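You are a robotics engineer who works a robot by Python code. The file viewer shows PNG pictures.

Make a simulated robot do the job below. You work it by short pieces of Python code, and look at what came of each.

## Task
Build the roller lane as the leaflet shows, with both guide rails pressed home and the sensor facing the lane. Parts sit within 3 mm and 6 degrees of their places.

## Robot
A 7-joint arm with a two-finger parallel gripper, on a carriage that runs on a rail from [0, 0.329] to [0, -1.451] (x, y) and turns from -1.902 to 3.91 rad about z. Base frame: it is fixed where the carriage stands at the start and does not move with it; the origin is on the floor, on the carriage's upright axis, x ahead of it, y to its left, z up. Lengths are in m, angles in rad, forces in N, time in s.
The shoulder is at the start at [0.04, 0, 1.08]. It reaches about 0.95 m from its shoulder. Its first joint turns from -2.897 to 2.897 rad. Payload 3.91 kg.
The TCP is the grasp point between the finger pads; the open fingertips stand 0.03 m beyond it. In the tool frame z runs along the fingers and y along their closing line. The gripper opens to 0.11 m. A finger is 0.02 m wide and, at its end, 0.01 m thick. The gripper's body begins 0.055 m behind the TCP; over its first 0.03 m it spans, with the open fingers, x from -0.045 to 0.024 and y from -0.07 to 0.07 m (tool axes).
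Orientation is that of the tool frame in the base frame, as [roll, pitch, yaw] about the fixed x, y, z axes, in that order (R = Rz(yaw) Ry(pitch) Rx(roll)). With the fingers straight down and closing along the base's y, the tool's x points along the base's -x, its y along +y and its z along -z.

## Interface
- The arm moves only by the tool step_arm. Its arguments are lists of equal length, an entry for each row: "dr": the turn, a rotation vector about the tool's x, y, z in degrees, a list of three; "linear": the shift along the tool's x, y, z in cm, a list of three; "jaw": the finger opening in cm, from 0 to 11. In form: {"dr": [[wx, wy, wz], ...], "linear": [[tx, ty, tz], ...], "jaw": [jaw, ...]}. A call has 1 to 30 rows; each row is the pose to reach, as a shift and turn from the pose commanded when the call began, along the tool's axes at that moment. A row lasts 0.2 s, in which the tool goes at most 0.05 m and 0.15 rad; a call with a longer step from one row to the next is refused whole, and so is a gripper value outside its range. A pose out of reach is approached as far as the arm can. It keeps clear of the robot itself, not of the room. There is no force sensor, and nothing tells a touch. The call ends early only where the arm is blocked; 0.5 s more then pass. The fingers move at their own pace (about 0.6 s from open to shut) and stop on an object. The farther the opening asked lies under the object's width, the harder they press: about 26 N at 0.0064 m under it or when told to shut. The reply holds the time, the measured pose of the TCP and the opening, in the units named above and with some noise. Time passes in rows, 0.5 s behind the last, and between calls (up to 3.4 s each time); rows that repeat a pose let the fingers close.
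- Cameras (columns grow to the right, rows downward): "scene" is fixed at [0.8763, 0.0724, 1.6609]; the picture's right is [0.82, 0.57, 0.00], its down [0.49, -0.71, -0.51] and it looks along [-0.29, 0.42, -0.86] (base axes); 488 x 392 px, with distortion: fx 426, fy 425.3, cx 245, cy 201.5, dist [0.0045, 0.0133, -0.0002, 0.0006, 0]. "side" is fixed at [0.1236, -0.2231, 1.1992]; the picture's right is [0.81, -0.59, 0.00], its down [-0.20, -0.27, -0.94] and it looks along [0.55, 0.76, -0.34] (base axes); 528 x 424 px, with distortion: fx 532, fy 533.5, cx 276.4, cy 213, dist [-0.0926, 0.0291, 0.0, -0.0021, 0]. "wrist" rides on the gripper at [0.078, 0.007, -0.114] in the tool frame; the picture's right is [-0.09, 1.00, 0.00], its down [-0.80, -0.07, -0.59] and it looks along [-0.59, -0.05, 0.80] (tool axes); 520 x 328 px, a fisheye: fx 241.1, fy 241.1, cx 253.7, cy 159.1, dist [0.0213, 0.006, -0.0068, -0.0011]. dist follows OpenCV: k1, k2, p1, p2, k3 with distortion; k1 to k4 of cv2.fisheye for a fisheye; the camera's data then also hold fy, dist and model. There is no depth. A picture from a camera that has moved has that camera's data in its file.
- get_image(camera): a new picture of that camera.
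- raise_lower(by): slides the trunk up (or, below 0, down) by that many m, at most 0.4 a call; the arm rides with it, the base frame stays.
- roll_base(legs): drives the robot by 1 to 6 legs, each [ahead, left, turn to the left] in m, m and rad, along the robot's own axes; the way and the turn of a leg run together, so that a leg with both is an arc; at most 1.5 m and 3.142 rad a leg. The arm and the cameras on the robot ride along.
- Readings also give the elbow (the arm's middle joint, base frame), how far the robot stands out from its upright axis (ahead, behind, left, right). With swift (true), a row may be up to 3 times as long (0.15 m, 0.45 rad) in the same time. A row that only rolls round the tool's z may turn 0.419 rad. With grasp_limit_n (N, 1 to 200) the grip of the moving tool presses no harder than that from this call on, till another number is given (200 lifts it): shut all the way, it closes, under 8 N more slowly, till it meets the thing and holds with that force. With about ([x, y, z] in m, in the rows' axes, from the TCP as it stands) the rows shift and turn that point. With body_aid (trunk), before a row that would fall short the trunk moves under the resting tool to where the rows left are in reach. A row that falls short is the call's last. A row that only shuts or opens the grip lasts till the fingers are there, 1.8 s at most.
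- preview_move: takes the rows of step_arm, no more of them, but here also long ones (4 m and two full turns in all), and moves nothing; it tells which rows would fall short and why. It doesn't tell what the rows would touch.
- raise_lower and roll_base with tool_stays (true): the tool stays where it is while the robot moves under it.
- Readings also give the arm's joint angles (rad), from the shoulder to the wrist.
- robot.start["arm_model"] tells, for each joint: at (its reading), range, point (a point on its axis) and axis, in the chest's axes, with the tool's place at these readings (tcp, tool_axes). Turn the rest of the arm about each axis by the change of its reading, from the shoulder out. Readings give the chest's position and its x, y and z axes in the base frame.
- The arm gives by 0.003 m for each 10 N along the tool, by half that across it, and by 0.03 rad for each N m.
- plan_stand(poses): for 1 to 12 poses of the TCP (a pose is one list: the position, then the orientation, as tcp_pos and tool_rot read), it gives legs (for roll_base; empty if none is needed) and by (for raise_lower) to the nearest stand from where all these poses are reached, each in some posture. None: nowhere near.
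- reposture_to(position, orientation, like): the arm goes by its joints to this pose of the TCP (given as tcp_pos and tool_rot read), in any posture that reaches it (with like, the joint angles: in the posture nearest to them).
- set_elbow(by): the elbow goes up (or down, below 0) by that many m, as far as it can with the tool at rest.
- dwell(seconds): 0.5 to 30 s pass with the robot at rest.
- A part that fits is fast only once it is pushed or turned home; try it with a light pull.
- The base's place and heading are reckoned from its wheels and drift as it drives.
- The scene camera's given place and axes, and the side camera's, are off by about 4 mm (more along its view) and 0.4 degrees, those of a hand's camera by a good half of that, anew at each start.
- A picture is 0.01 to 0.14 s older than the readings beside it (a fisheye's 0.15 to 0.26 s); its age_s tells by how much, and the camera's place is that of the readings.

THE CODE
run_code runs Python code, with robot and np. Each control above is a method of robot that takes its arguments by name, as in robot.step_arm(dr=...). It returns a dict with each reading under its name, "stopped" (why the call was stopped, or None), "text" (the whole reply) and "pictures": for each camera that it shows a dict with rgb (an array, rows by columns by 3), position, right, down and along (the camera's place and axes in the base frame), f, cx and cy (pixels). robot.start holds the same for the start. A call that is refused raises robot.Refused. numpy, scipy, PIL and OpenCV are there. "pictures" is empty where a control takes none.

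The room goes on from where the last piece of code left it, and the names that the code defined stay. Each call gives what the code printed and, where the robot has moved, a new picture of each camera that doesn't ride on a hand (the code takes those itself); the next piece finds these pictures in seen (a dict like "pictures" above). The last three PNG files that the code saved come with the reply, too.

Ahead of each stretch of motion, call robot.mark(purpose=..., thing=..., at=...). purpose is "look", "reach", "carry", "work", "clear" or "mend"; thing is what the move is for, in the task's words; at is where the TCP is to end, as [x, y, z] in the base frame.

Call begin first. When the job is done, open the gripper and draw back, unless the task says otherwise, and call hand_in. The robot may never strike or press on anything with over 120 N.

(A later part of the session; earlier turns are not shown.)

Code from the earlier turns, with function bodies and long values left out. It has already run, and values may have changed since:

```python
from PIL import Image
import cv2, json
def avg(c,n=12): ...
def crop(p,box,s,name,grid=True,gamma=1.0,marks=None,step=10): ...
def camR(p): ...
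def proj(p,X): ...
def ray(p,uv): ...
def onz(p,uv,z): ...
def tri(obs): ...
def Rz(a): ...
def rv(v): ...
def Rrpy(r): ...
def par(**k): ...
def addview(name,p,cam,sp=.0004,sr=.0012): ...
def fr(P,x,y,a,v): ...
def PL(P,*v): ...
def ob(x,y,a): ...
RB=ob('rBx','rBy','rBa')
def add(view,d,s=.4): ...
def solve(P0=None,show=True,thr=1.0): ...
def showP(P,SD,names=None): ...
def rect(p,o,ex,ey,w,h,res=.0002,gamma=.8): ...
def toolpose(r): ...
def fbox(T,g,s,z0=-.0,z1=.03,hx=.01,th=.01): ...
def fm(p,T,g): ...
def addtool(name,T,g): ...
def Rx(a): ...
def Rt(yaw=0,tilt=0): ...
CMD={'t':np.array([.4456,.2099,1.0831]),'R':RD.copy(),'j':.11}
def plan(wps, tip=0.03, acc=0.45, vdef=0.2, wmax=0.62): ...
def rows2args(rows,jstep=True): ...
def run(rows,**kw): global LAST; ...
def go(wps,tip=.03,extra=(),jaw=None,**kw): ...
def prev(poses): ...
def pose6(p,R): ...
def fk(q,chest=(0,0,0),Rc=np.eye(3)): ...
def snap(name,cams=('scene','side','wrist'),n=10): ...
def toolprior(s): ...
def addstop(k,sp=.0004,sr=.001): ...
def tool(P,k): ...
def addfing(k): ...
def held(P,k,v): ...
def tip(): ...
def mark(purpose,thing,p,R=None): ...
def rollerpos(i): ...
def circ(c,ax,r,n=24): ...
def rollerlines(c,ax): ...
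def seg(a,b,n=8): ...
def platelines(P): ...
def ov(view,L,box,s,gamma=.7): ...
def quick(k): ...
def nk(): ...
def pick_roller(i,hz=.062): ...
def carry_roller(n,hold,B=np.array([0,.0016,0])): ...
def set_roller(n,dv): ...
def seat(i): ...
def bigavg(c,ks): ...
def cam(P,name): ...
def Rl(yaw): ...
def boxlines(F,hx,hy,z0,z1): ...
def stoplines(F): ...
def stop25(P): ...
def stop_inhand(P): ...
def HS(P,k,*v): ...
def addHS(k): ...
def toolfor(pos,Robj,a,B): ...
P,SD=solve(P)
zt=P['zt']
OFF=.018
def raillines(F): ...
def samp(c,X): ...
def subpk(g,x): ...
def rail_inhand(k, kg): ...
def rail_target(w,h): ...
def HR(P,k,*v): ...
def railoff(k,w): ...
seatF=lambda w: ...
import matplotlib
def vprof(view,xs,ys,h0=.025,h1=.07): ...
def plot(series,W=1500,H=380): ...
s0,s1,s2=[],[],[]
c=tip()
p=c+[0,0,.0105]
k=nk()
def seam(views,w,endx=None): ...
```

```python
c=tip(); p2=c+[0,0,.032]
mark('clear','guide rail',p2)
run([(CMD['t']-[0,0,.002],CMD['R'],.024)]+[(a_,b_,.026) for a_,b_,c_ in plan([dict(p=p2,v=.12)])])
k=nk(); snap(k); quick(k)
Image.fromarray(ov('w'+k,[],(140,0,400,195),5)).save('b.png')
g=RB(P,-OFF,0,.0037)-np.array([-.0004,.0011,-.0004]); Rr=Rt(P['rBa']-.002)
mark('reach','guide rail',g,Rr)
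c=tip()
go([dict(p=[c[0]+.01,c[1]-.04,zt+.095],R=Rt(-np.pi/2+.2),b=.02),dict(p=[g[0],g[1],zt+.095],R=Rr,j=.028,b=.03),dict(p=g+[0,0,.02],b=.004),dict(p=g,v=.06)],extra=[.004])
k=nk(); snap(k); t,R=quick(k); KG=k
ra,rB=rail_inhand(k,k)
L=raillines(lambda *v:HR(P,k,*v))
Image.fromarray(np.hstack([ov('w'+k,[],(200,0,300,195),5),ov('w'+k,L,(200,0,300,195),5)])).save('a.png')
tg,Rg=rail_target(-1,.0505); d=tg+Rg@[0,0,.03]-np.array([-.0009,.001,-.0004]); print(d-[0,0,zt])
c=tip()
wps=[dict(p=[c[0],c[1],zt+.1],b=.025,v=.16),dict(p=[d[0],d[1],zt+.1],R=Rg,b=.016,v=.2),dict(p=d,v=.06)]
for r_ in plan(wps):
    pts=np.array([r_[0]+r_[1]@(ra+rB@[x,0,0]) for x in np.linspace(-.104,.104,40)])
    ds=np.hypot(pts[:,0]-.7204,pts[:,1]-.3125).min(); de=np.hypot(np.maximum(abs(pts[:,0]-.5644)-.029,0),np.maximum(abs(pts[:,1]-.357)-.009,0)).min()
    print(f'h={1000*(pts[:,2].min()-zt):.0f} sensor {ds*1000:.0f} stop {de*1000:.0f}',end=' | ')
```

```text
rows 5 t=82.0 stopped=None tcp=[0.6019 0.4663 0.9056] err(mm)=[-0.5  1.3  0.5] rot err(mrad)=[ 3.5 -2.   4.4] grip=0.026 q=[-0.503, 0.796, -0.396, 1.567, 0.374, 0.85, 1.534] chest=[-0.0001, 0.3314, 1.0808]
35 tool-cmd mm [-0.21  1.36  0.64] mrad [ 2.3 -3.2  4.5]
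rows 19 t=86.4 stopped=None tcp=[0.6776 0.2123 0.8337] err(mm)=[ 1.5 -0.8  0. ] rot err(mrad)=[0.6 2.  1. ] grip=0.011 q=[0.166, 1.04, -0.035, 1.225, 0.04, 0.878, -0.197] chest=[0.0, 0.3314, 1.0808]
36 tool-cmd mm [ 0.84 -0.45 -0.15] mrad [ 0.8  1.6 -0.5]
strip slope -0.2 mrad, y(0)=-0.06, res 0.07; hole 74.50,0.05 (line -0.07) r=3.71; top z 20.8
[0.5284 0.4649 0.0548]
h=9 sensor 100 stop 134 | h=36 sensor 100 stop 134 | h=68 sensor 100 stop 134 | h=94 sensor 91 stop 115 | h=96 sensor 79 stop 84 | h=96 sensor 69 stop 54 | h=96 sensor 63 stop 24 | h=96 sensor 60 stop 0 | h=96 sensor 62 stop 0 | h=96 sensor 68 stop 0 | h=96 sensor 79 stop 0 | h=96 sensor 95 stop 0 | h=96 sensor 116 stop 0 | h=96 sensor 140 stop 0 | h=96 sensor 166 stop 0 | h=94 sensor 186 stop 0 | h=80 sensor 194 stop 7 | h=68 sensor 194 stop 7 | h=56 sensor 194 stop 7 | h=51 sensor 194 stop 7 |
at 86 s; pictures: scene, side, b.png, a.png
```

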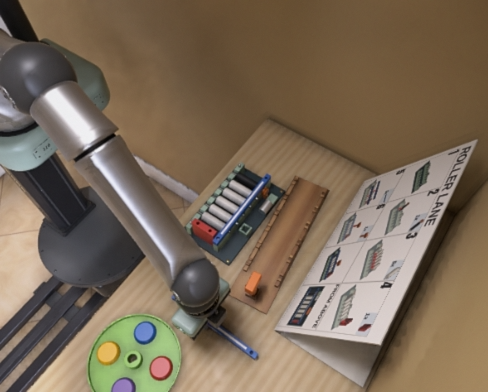

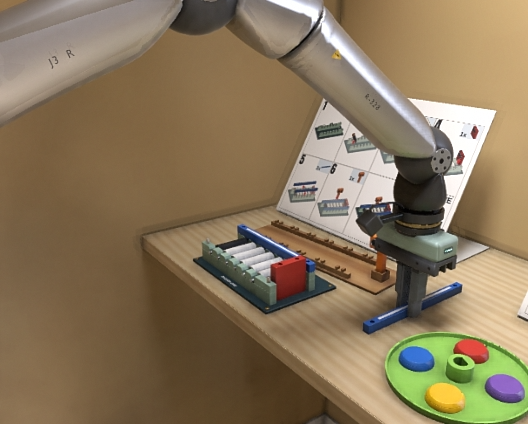

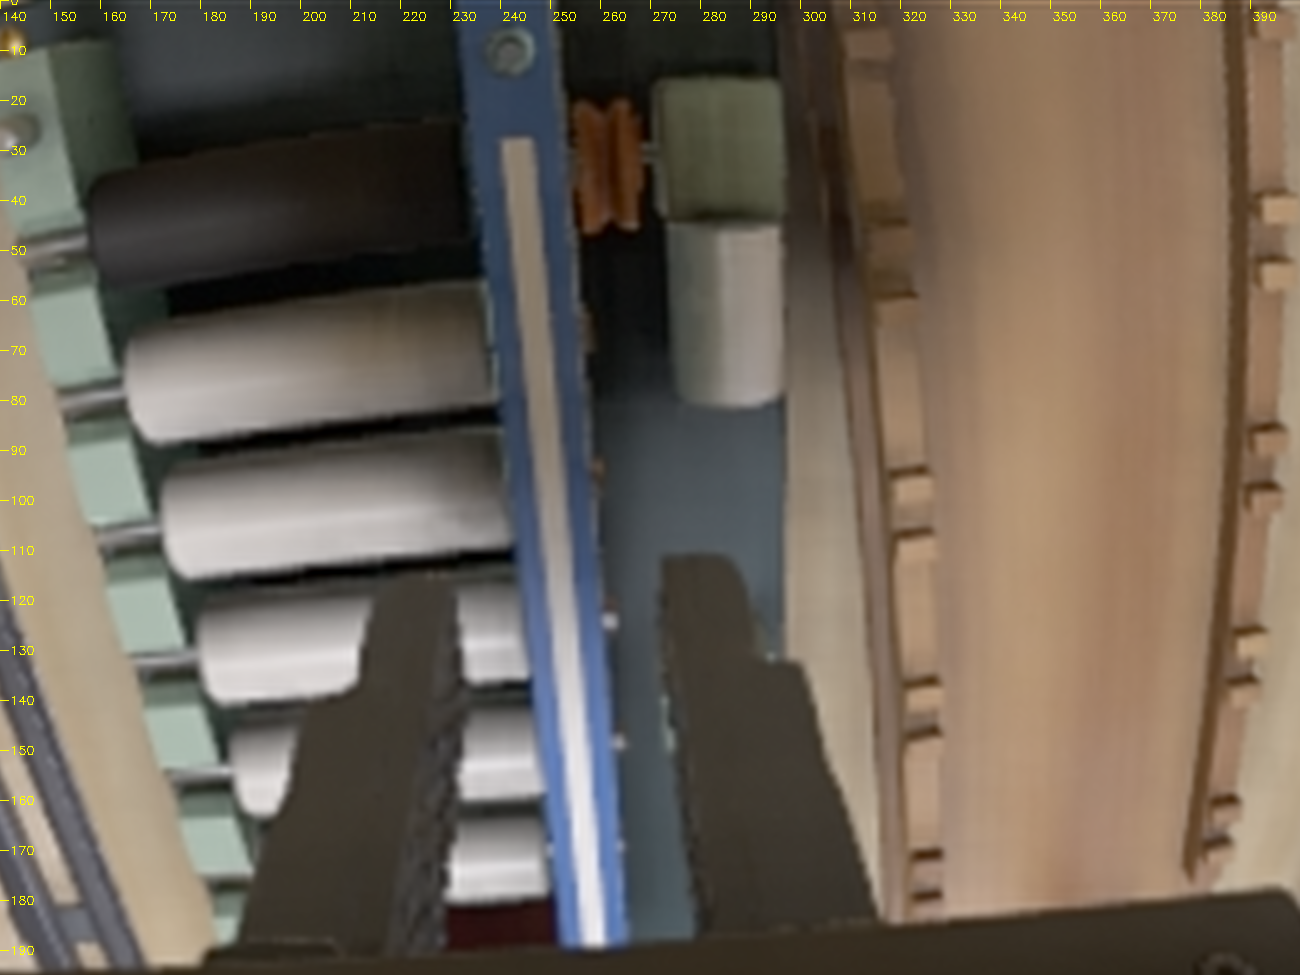

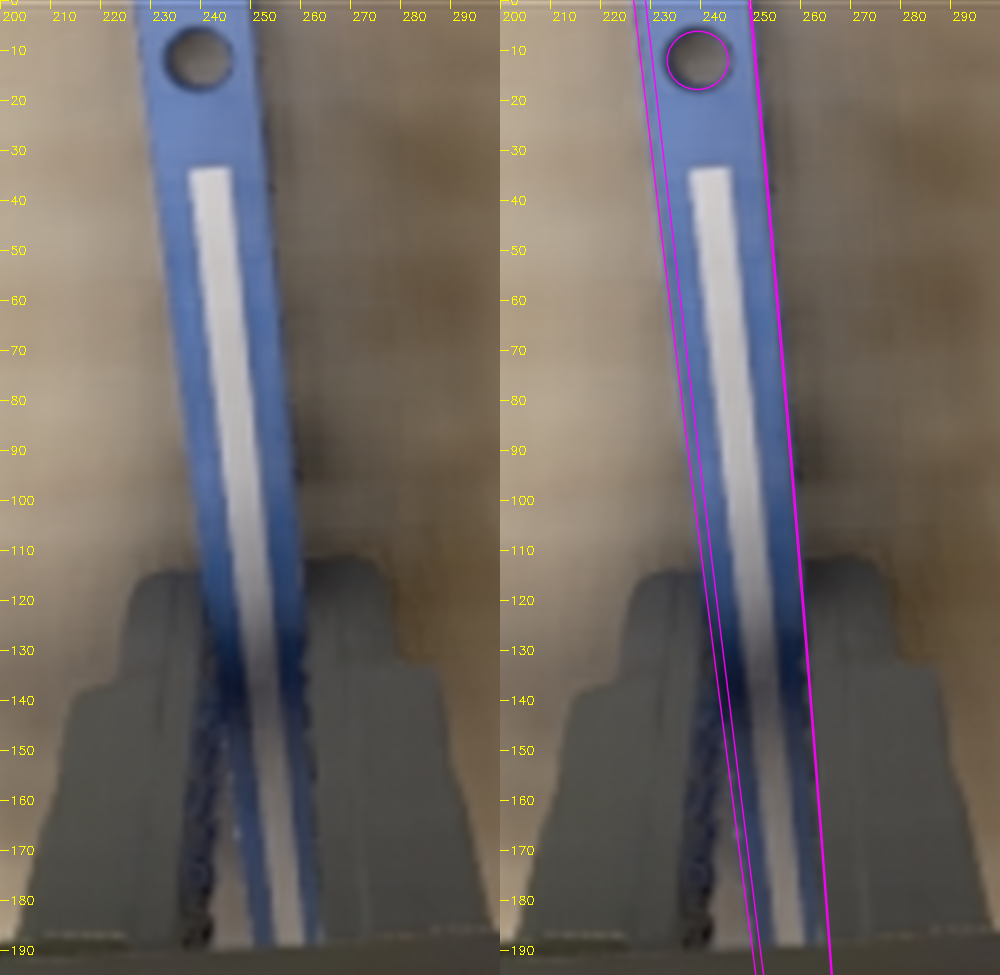

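```python
d=tg+Rg@[0,0,.03]-np.array([-.0004,.001,-.0003])
wps=[dict(p=[c[0],c[1],zt+.1],b=.025,v=.16),dict(p=[d[0],d[1],zt+.1],R=Rg,b=.016,v=.2),dict(p=d,v=.06)]
mark('carry','guide rail',d-[0,0,.013],Rg)
go(wps,extra=[.004])
k=nk(); snap(k); t,R=quick(k); railoff(k,-1)
L=platelines(P)+raillines(lambda *v:HR(P,k,*v))+raillines(seatF(1))
Image.fromarray(np.hstack([ov('w'+k,[],(215,0,345,195),6),ov('w'+k,L,(215,0,345,195),6)])).save('a.png')
L=platelines(P)+raillines(lambda *v:HR(P,k,*v))
Image.fromarray(np.vstack([np.hstack([ov('side'+k,[],(195,215,290,295),8),ov('side'+k,L,(195,215,290,295),8)]),np.hstack([ov('scene'+k,[],(170,170,265,250),8),ov('scene'+k,L,(170,170,265,250),8)])])).save('c.png')
```

```text
rows 21 t=90.7 stopped=None tcp=[0.5267 0.4653 0.8842] err(mm)=[-1.2  0.5 -0.1] rot err(mrad)=[-1.6  2.3  3. ] grip=0.011 q=[-0.548, 0.691, -0.365, 1.85, 0.377, 0.668, 1.529] chest=[0.0001, 0.3315, 1.0808]
37 tool-cmd mm [-0.54  0.94  0.04] mrad [-1.4  0.8  2.9]
end 1 [-0.3861 -0.1051 50.7425]
end -1 [ 0.1454 -0.1039 50.9924]
at 91 s; pictures: scene, side, a.png, c.png
```

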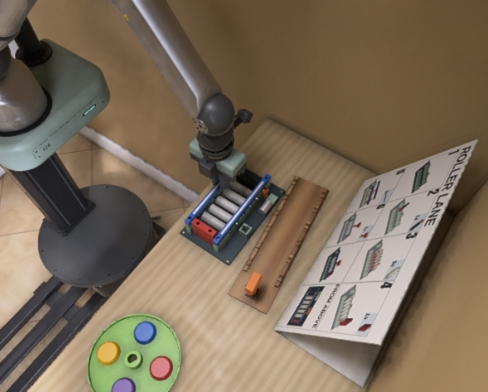

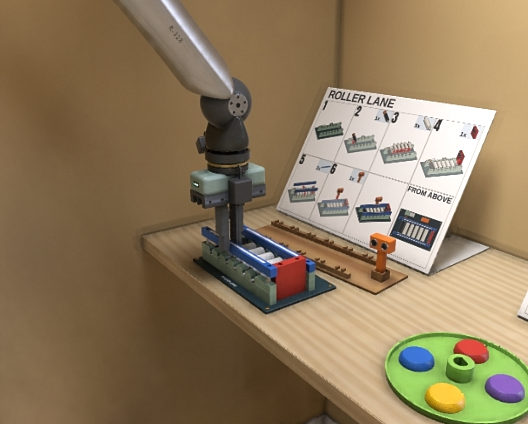

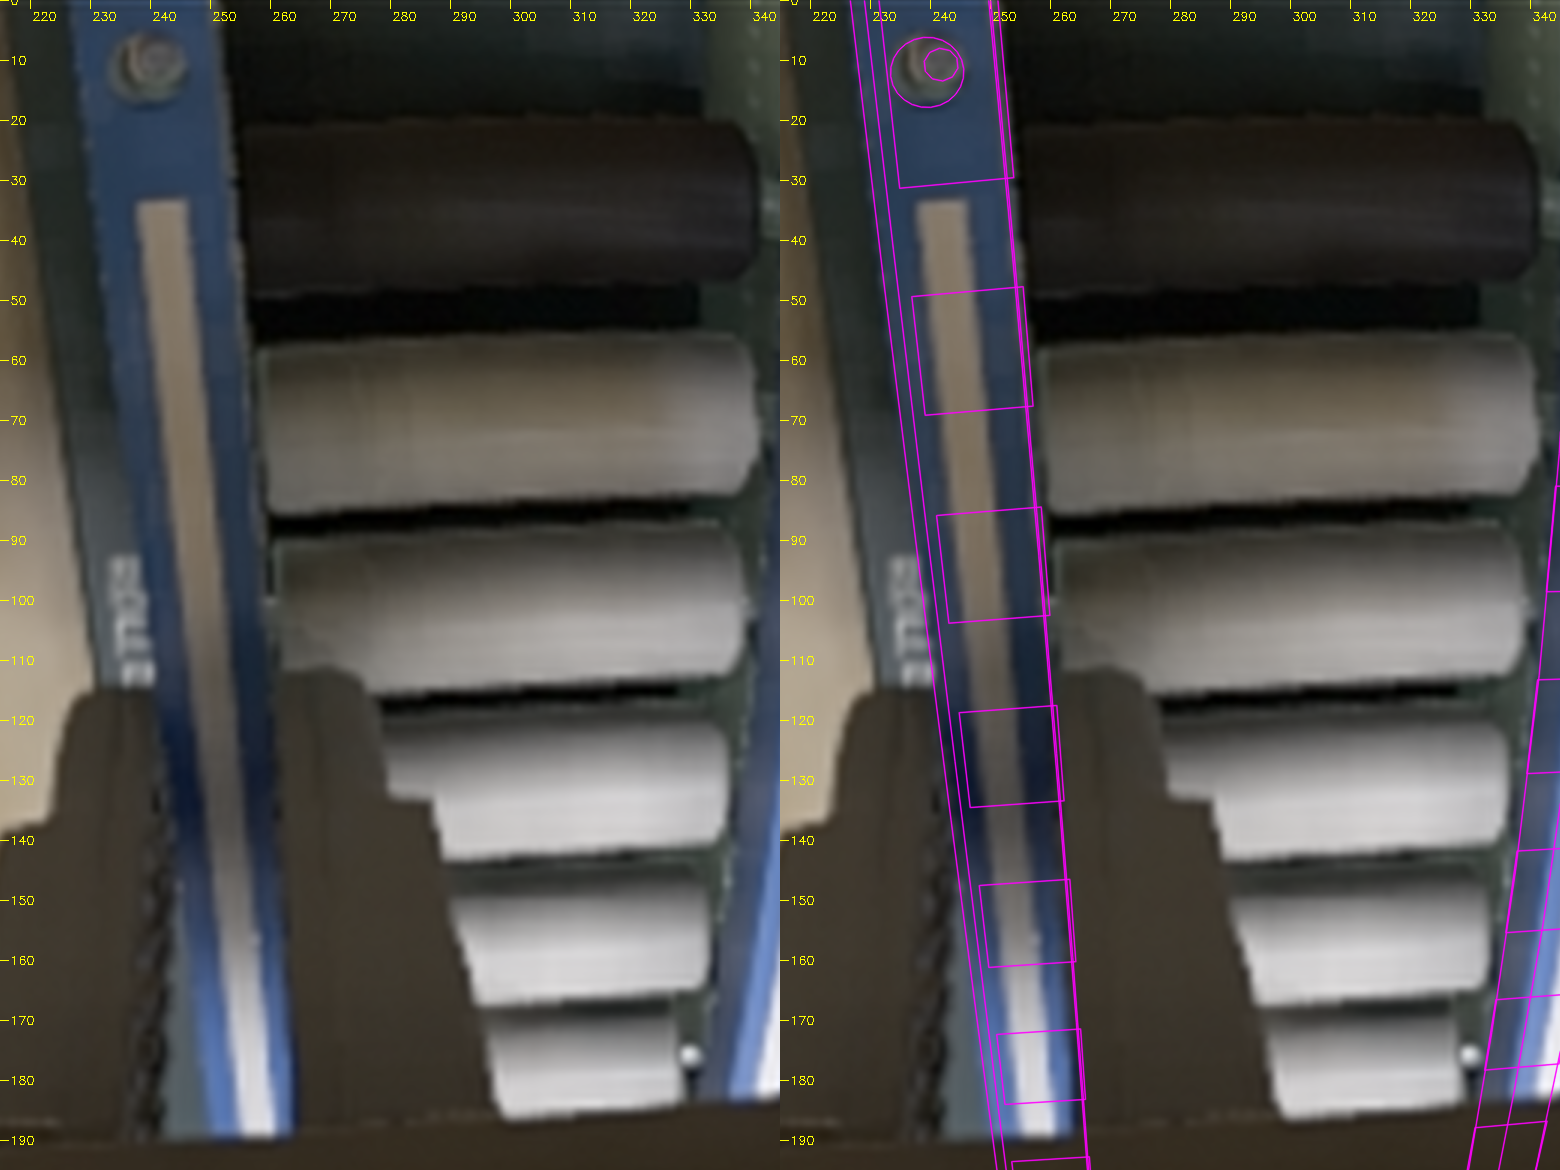

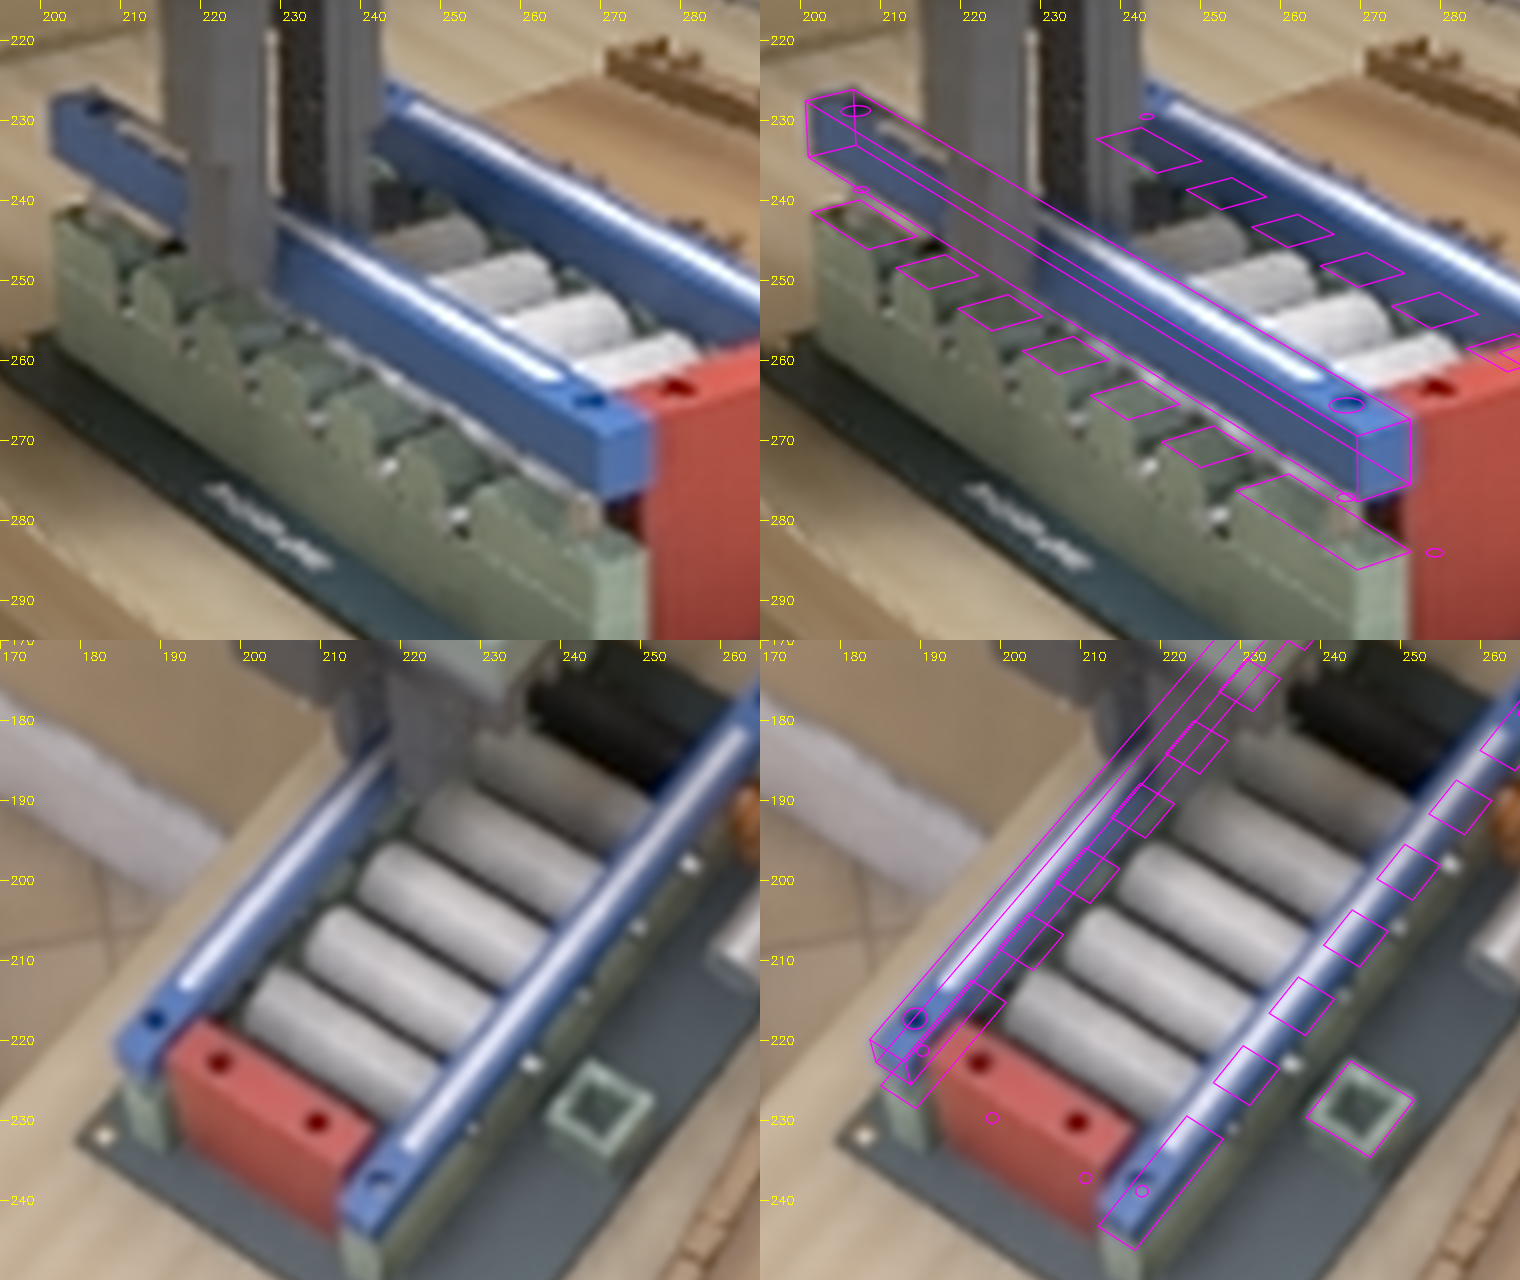

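```python
c=tip(); R2=Rz(-.003)@CMD['R']; k0=k
mark('work','guide rail',c+[0,.0004,-.0135])
go([dict(p=c+[0,.0004,-.003],R=R2,v=.03,b=.001),dict(p=c+[0,.0004,-.021],v=.02)],extra=[.004])
k=nk(); snap(k); t,R=quick(k); railoff(k,-1); kp=k
seam(('side29','side'+k0,'side'+k),-1)
Image.fromarray(np.hstack([ov('w'+k,[],(215,0,275,80),8),ov('side'+k,[],(195,220,290,300),8)])).save('b.png')
```

```text
rows 7 t=92.2 stopped=None tcp=[0.5275 0.465  0.8724] err(mm)=[-0.4 -0.2  9.1] rot err(mrad)=[ 1.4 -1.8  5. ] grip=0.011 q=[-0.539, 0.717, -0.353, 1.85, 0.391, 0.642, 1.52] chest=[-0.0005, 0.3311, 1.0803]
38 tool-cmd mm [0.04 0.06 8.62] mrad [ 0.  -1.1  4.5]
end 1 [ 0.3657 -0.5423 38.4208]
end -1 [ 0.6361 -0.5419 38.4148]
at 92 s; pictures: scene, side, a.png, b.png
```

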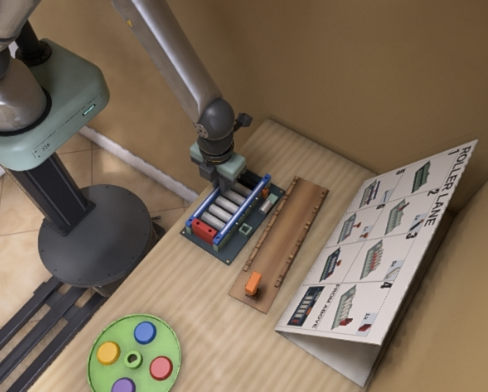

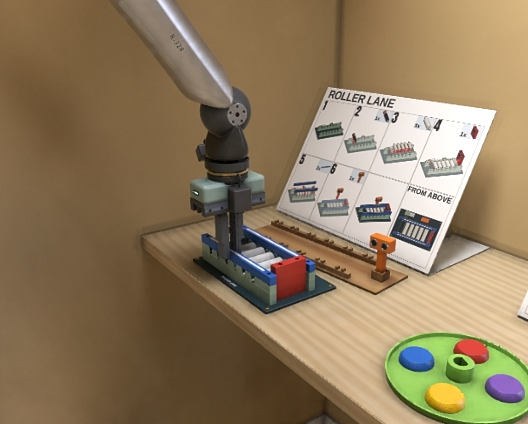

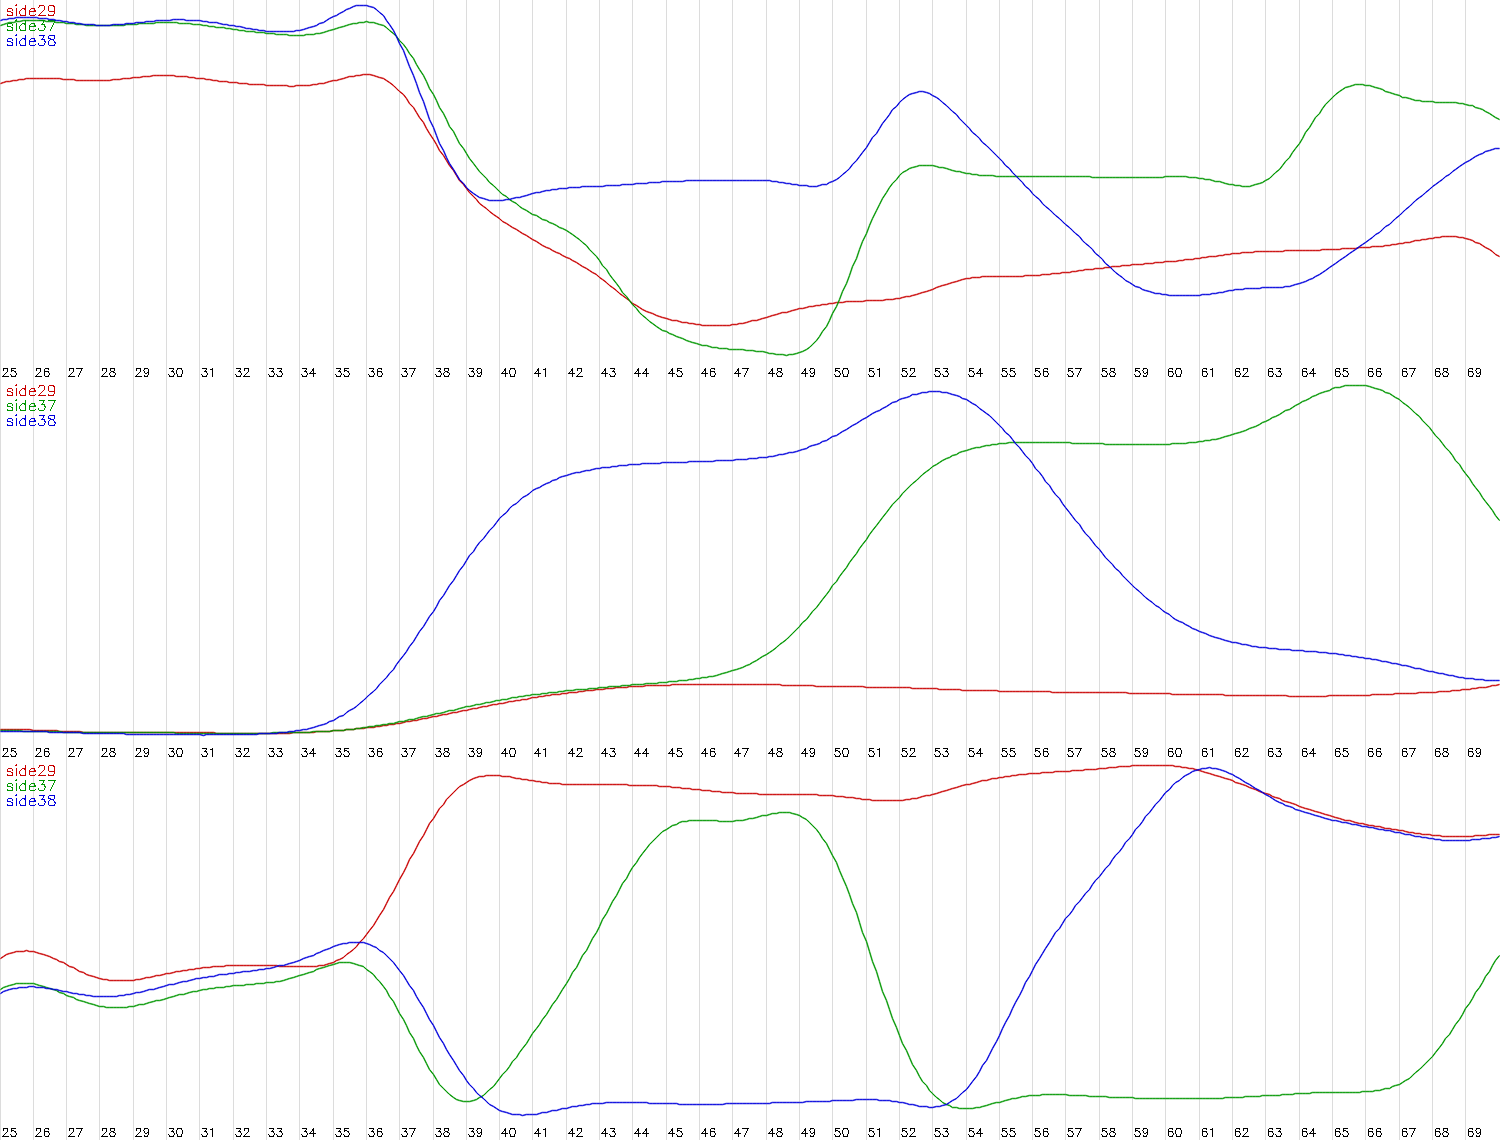

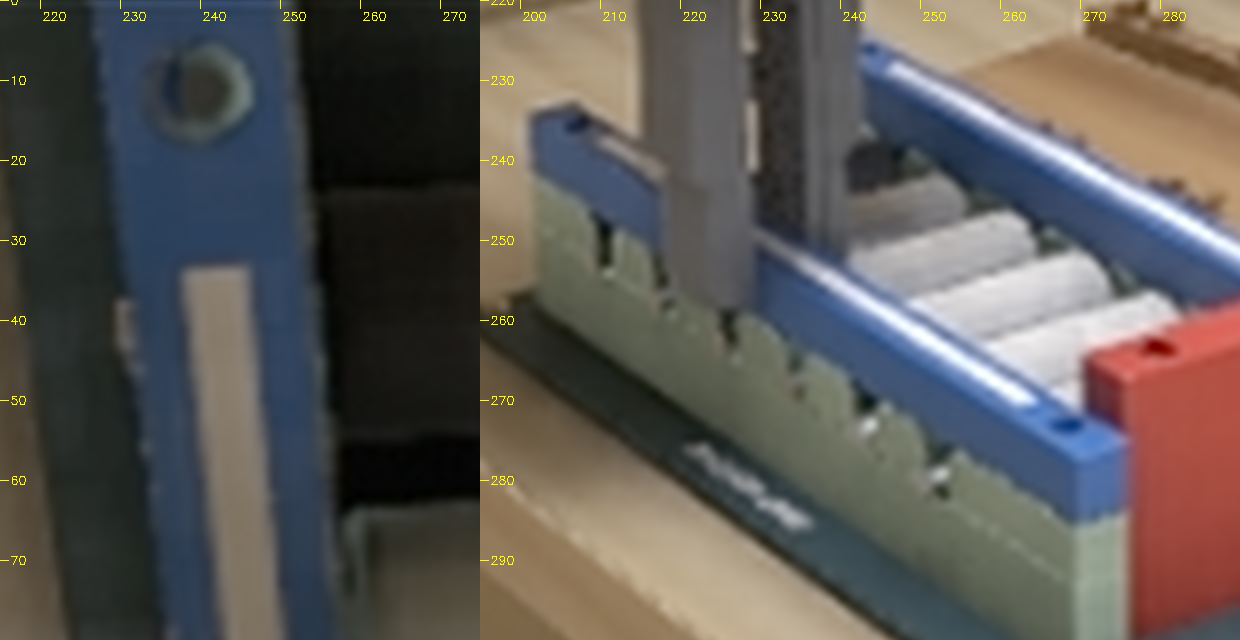

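```python
c=tip(); p=c+[0,0,.0115]
mark('work','guide rail',p)
go([dict(p=p,v=.025)],extra=[.004])
k=nk(); snap(k); t,R=quick(k); railoff(k,-1)
seam(('side'+kp,'side'+k),-1)
# the parked sensor, for the next grasp
a_=ov('scene'+k,[],(235,262,275,302),18); b_=ov('side'+k,[],(362,228,400,288),12)
Image.fromarray(np.hstack([a_,b_])).save('b.png')
```

```text
rows 4 t=93.1 stopped=None tcp=[0.5275 0.465  0.8724] err(mm)=[-0.4 -0.2 -2.4] rot err(mrad)=[1.4 0.2 5. ] grip=0.011 q=[-0.539, 0.712, -0.353, 1.855, 0.391, 0.641, 1.518] chest=[0.0013, 0.3321, 1.0789]
39 tool-cmd mm [ 0.03  0.08 -2.98] mrad [0.8 0.2 4.7]
end 1 [ 0.2907 -0.4977 38.3782]
end -1 [ 0.6077 -0.4972 38.2393]
at 93 s; pictures: scene, side, a.png, b.png
```

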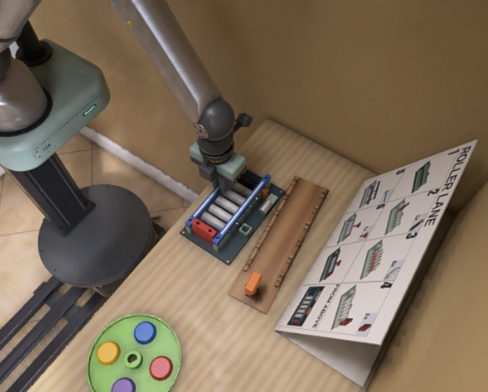

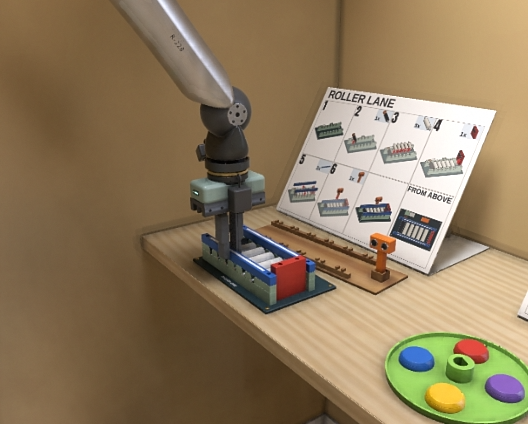

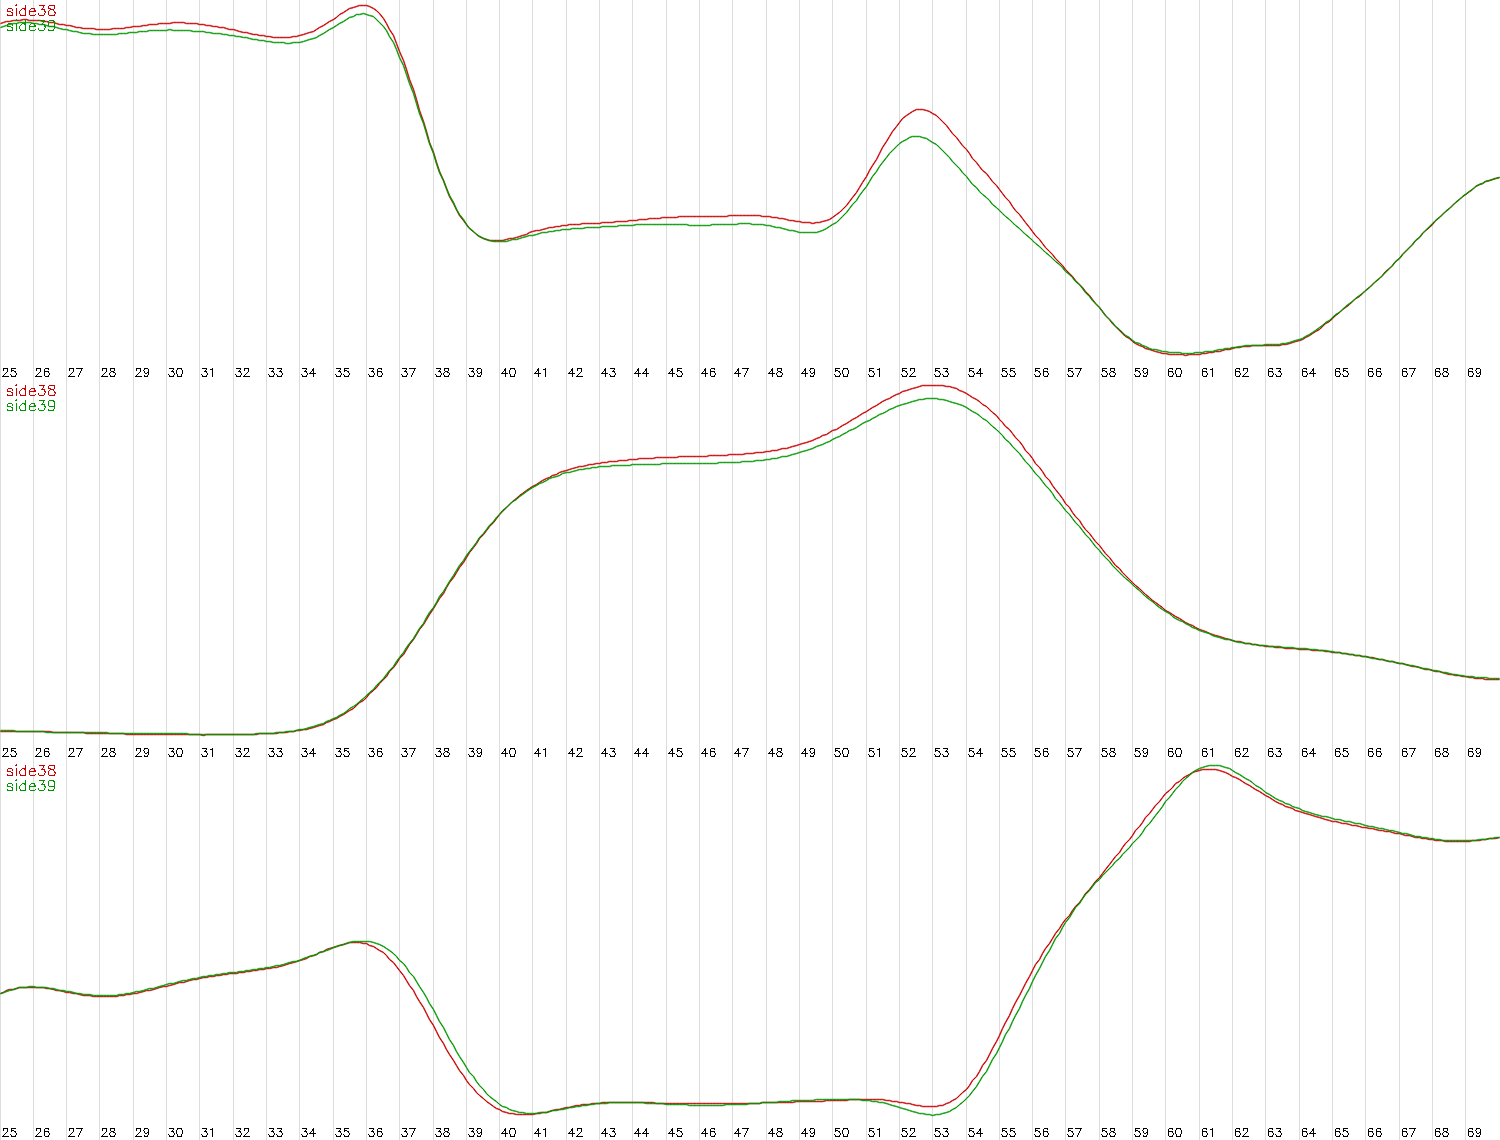

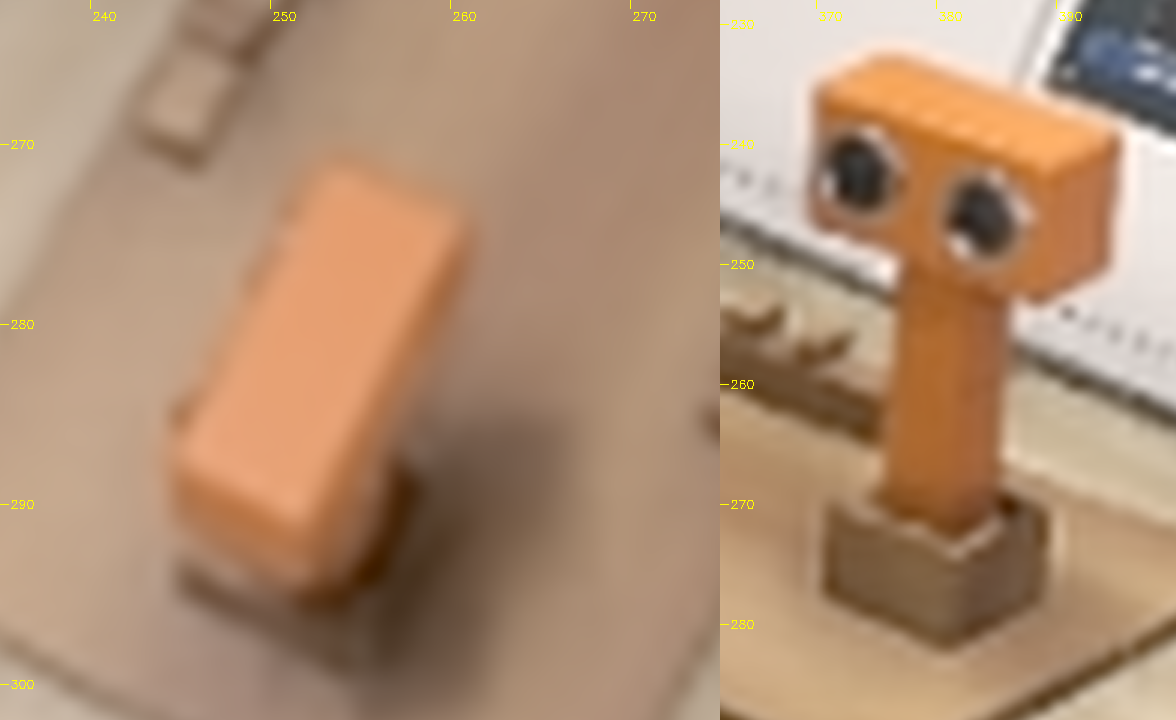

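```python
cs=onz(cam(P,'scene39'),[(253.2,270.3),(261.5,274),(252.5,291),(244.5,287.2)],zt+.0768); sc=cs.mean(0); dd=(cs[0]+cs[1]-cs[2]-cs[3]); sa=np.arctan2(-dd[0],dd[1])
print('sensor',sc,sa,'holder',P['tx'],P['ty'])
assert np.hypot(sc[0]-P['tx'],sc[1]-P['ty'])<.002
c=tip(); p2=c+[0,0,.032]
mark('clear','guide rail',p2)
run([(CMD['t']-[0,0,.002],CMD['R'],.024)]+[(a_,b_,.026) for a_,b_,c_ in plan([dict(p=p2,v=.12)])])
k=nk(); snap(k); quick(k)
g=np.array([(sc[0]+P['tx'])/2,(sc[1]+P['ty'])/2,zt+.0605])-np.array([-.0002,.0008,0]); Rs_=Rt(.118)
mark('reach','sensor',g,Rs_)
c=tip()
go([dict(p=[c[0]+.03,c[1]-.024,zt+.108],R=Rt(-np.pi/2+.25),j=.032,b=.02),dict(p=[g[0],g[1],zt+.108],R=Rs_,j=.056,b=.02),dict(p=g,v=.07)],extra=[.032])
k=nk(); snap(k); t,R=quick(k); KS=k
Image.fromarray(np.hstack([ov('w'+k,[],(200,60,310,165),8),ov('side'+k,[],(350,215,410,299),10)])).save('a.png')
```

```text
sensor [0.7209 0.3129 0.8764] 0.13605543658148453 holder 0.7205580566547447 0.3124919004771792
rows 5 t=94.6 stopped=None tcp=[0.5281 0.4645 0.9075] err(mm)=[ 0.2 -0.7  0.7] rot err(mrad)=[2.4 0.2 5. ] grip=0.0263 q=[-0.562, 0.649, -0.384, 1.847, 0.36, 0.712, 1.545] chest=[0.0009, 0.3321, 1.0792]
40 tool-cmd mm [0.74 0.25 0.11] mrad [ 1.6 -0.2  4.1]
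rows 20 t=99.3 stopped=None tcp=[0.7199 0.3137 0.89  ] err(mm)=[-1.   1.8 -0.1] rot err(mrad)=[ 2.6  0.3 -0.4] grip=0.039 q=[0.028, 1.047, -0.003, 1.033, 0.007, 1.063, -0.15] chest=[0.0009, 0.332, 1.0792]
41 tool-cmd mm [ 0.1   1.46 -0.86] mrad [ 3.8  0.9 -0.5]
at 99 s; pictures: scene, side, a.png
```

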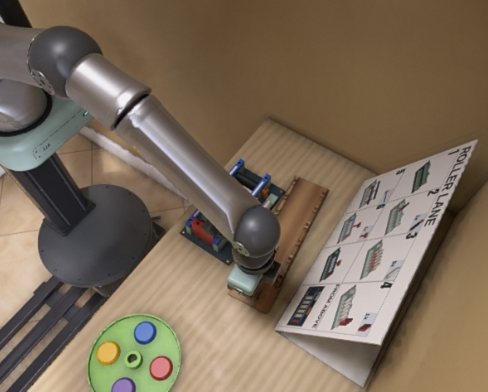

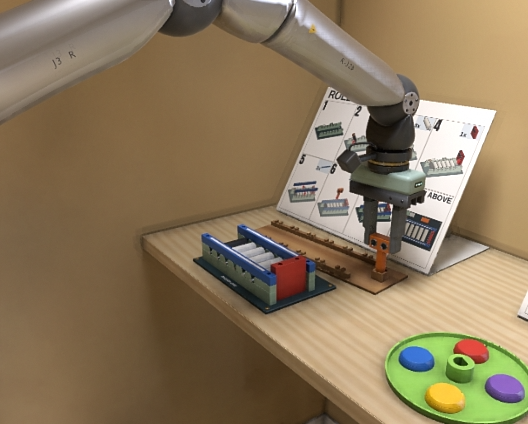

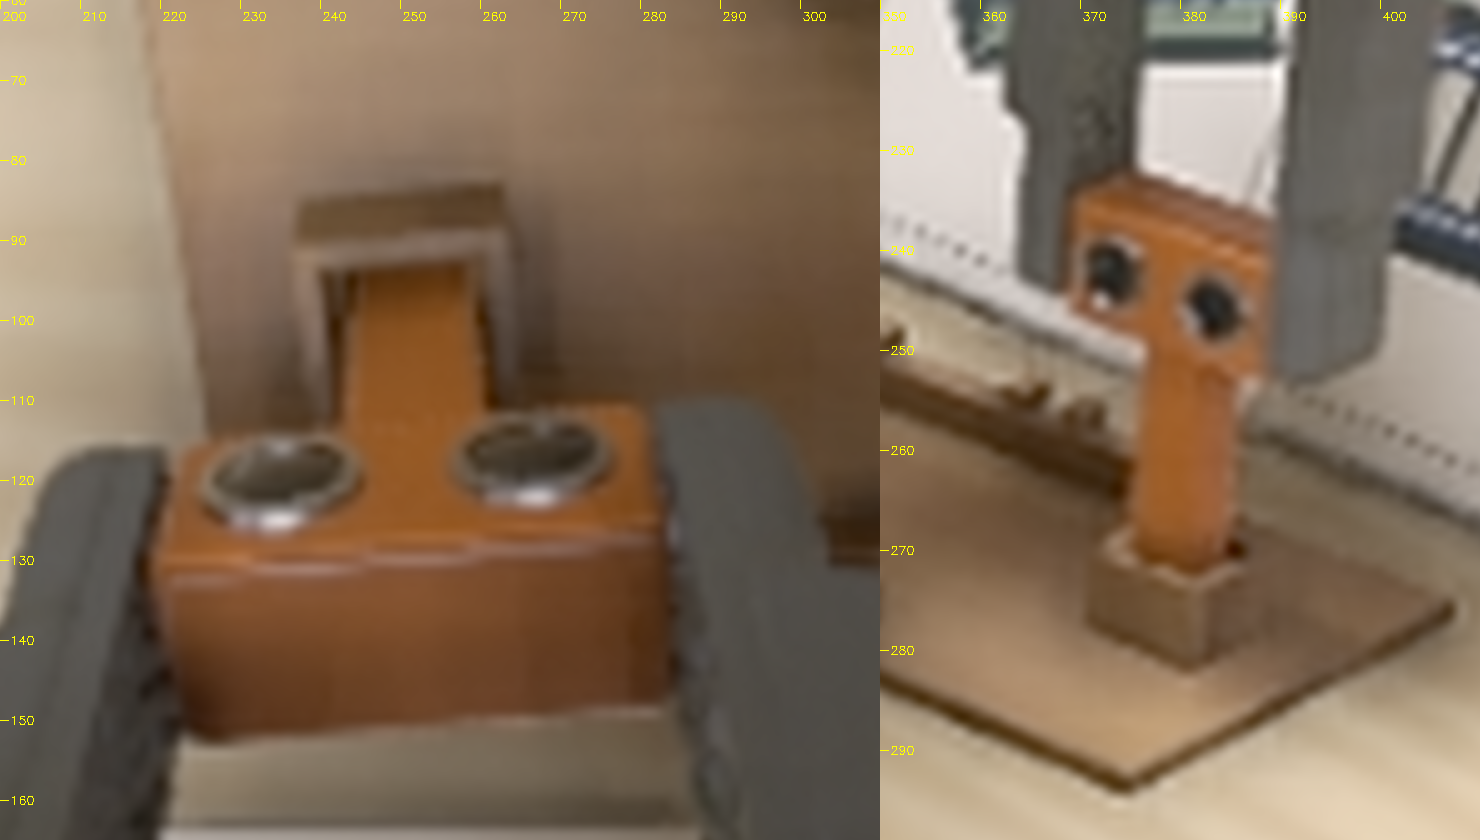

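```python
hs_=np.array([-.0003,-.0002,.0853])
Rg=Rt(P['pa']); d=PL(P,P['sx'],P['sy'],P['hs']+.005)-Rg@(hs_-[0,0,.03])-np.array([-.0002,.001,-.0003])
mark('carry','sensor',d-[0,0,.022],Rg)
c=tip()
go([dict(p=[c[0],c[1],zt+.108],b=.016,v=.12),dict(p=[d[0],d[1],zt+.108],R=Rg,b=.016,v=.18),dict(p=d,v=.06)],extra=[.032])
k=nk(); snap(k); t,R=quick(k)
print((held(P,k,hs_)-PL(P,P['sx'],P['sy'],P['hs']))*1000)
L=platelines(P)+boxlines(lambda x,y,z:held(P,k,hs_+[-x,y,-z]),.006,.006,0,.03)
Image.fromarray(np.hstack([ov('w'+k,[],(220,60,290,130),11),ov('w'+k,L,(220,60,290,130),11)])).save('a.png')
Image.fromarray(np.vstack([np.hstack([ov('side'+k,[],(275,225,320,270),14),ov('side'+k,L,(275,225,320,270),14)]),np.hstack([ov('scene'+k,[],(222,200,267,245),14),ov('scene'+k,L,(222,200,267,245),14)])])).save('b.png')
Image.fromarray(ov('w'+k,platelines(P),(150,0,420,170),5.5)).save('c.png')
```

```text
rows 10 t=101.5 stopped=None tcp=[0.6282 0.4185 0.9139] err(mm)=[-0.3  0.9  0.3] rot err(mrad)=[3.6 3.  4.1] grip=0.039 q=[-0.159, 0.784, -0.023, 1.489, 0.026, 0.869, 0.12] chest=[0.001, 0.332, 1.0792]
42 tool-cmd mm [-0.32  0.95 -0.7 ] mrad [4.  1.5 4.9]
[-0.2442  0.291   4.5976]
at 101 s; pictures: scene, side, a.png, b.png, c.png
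```

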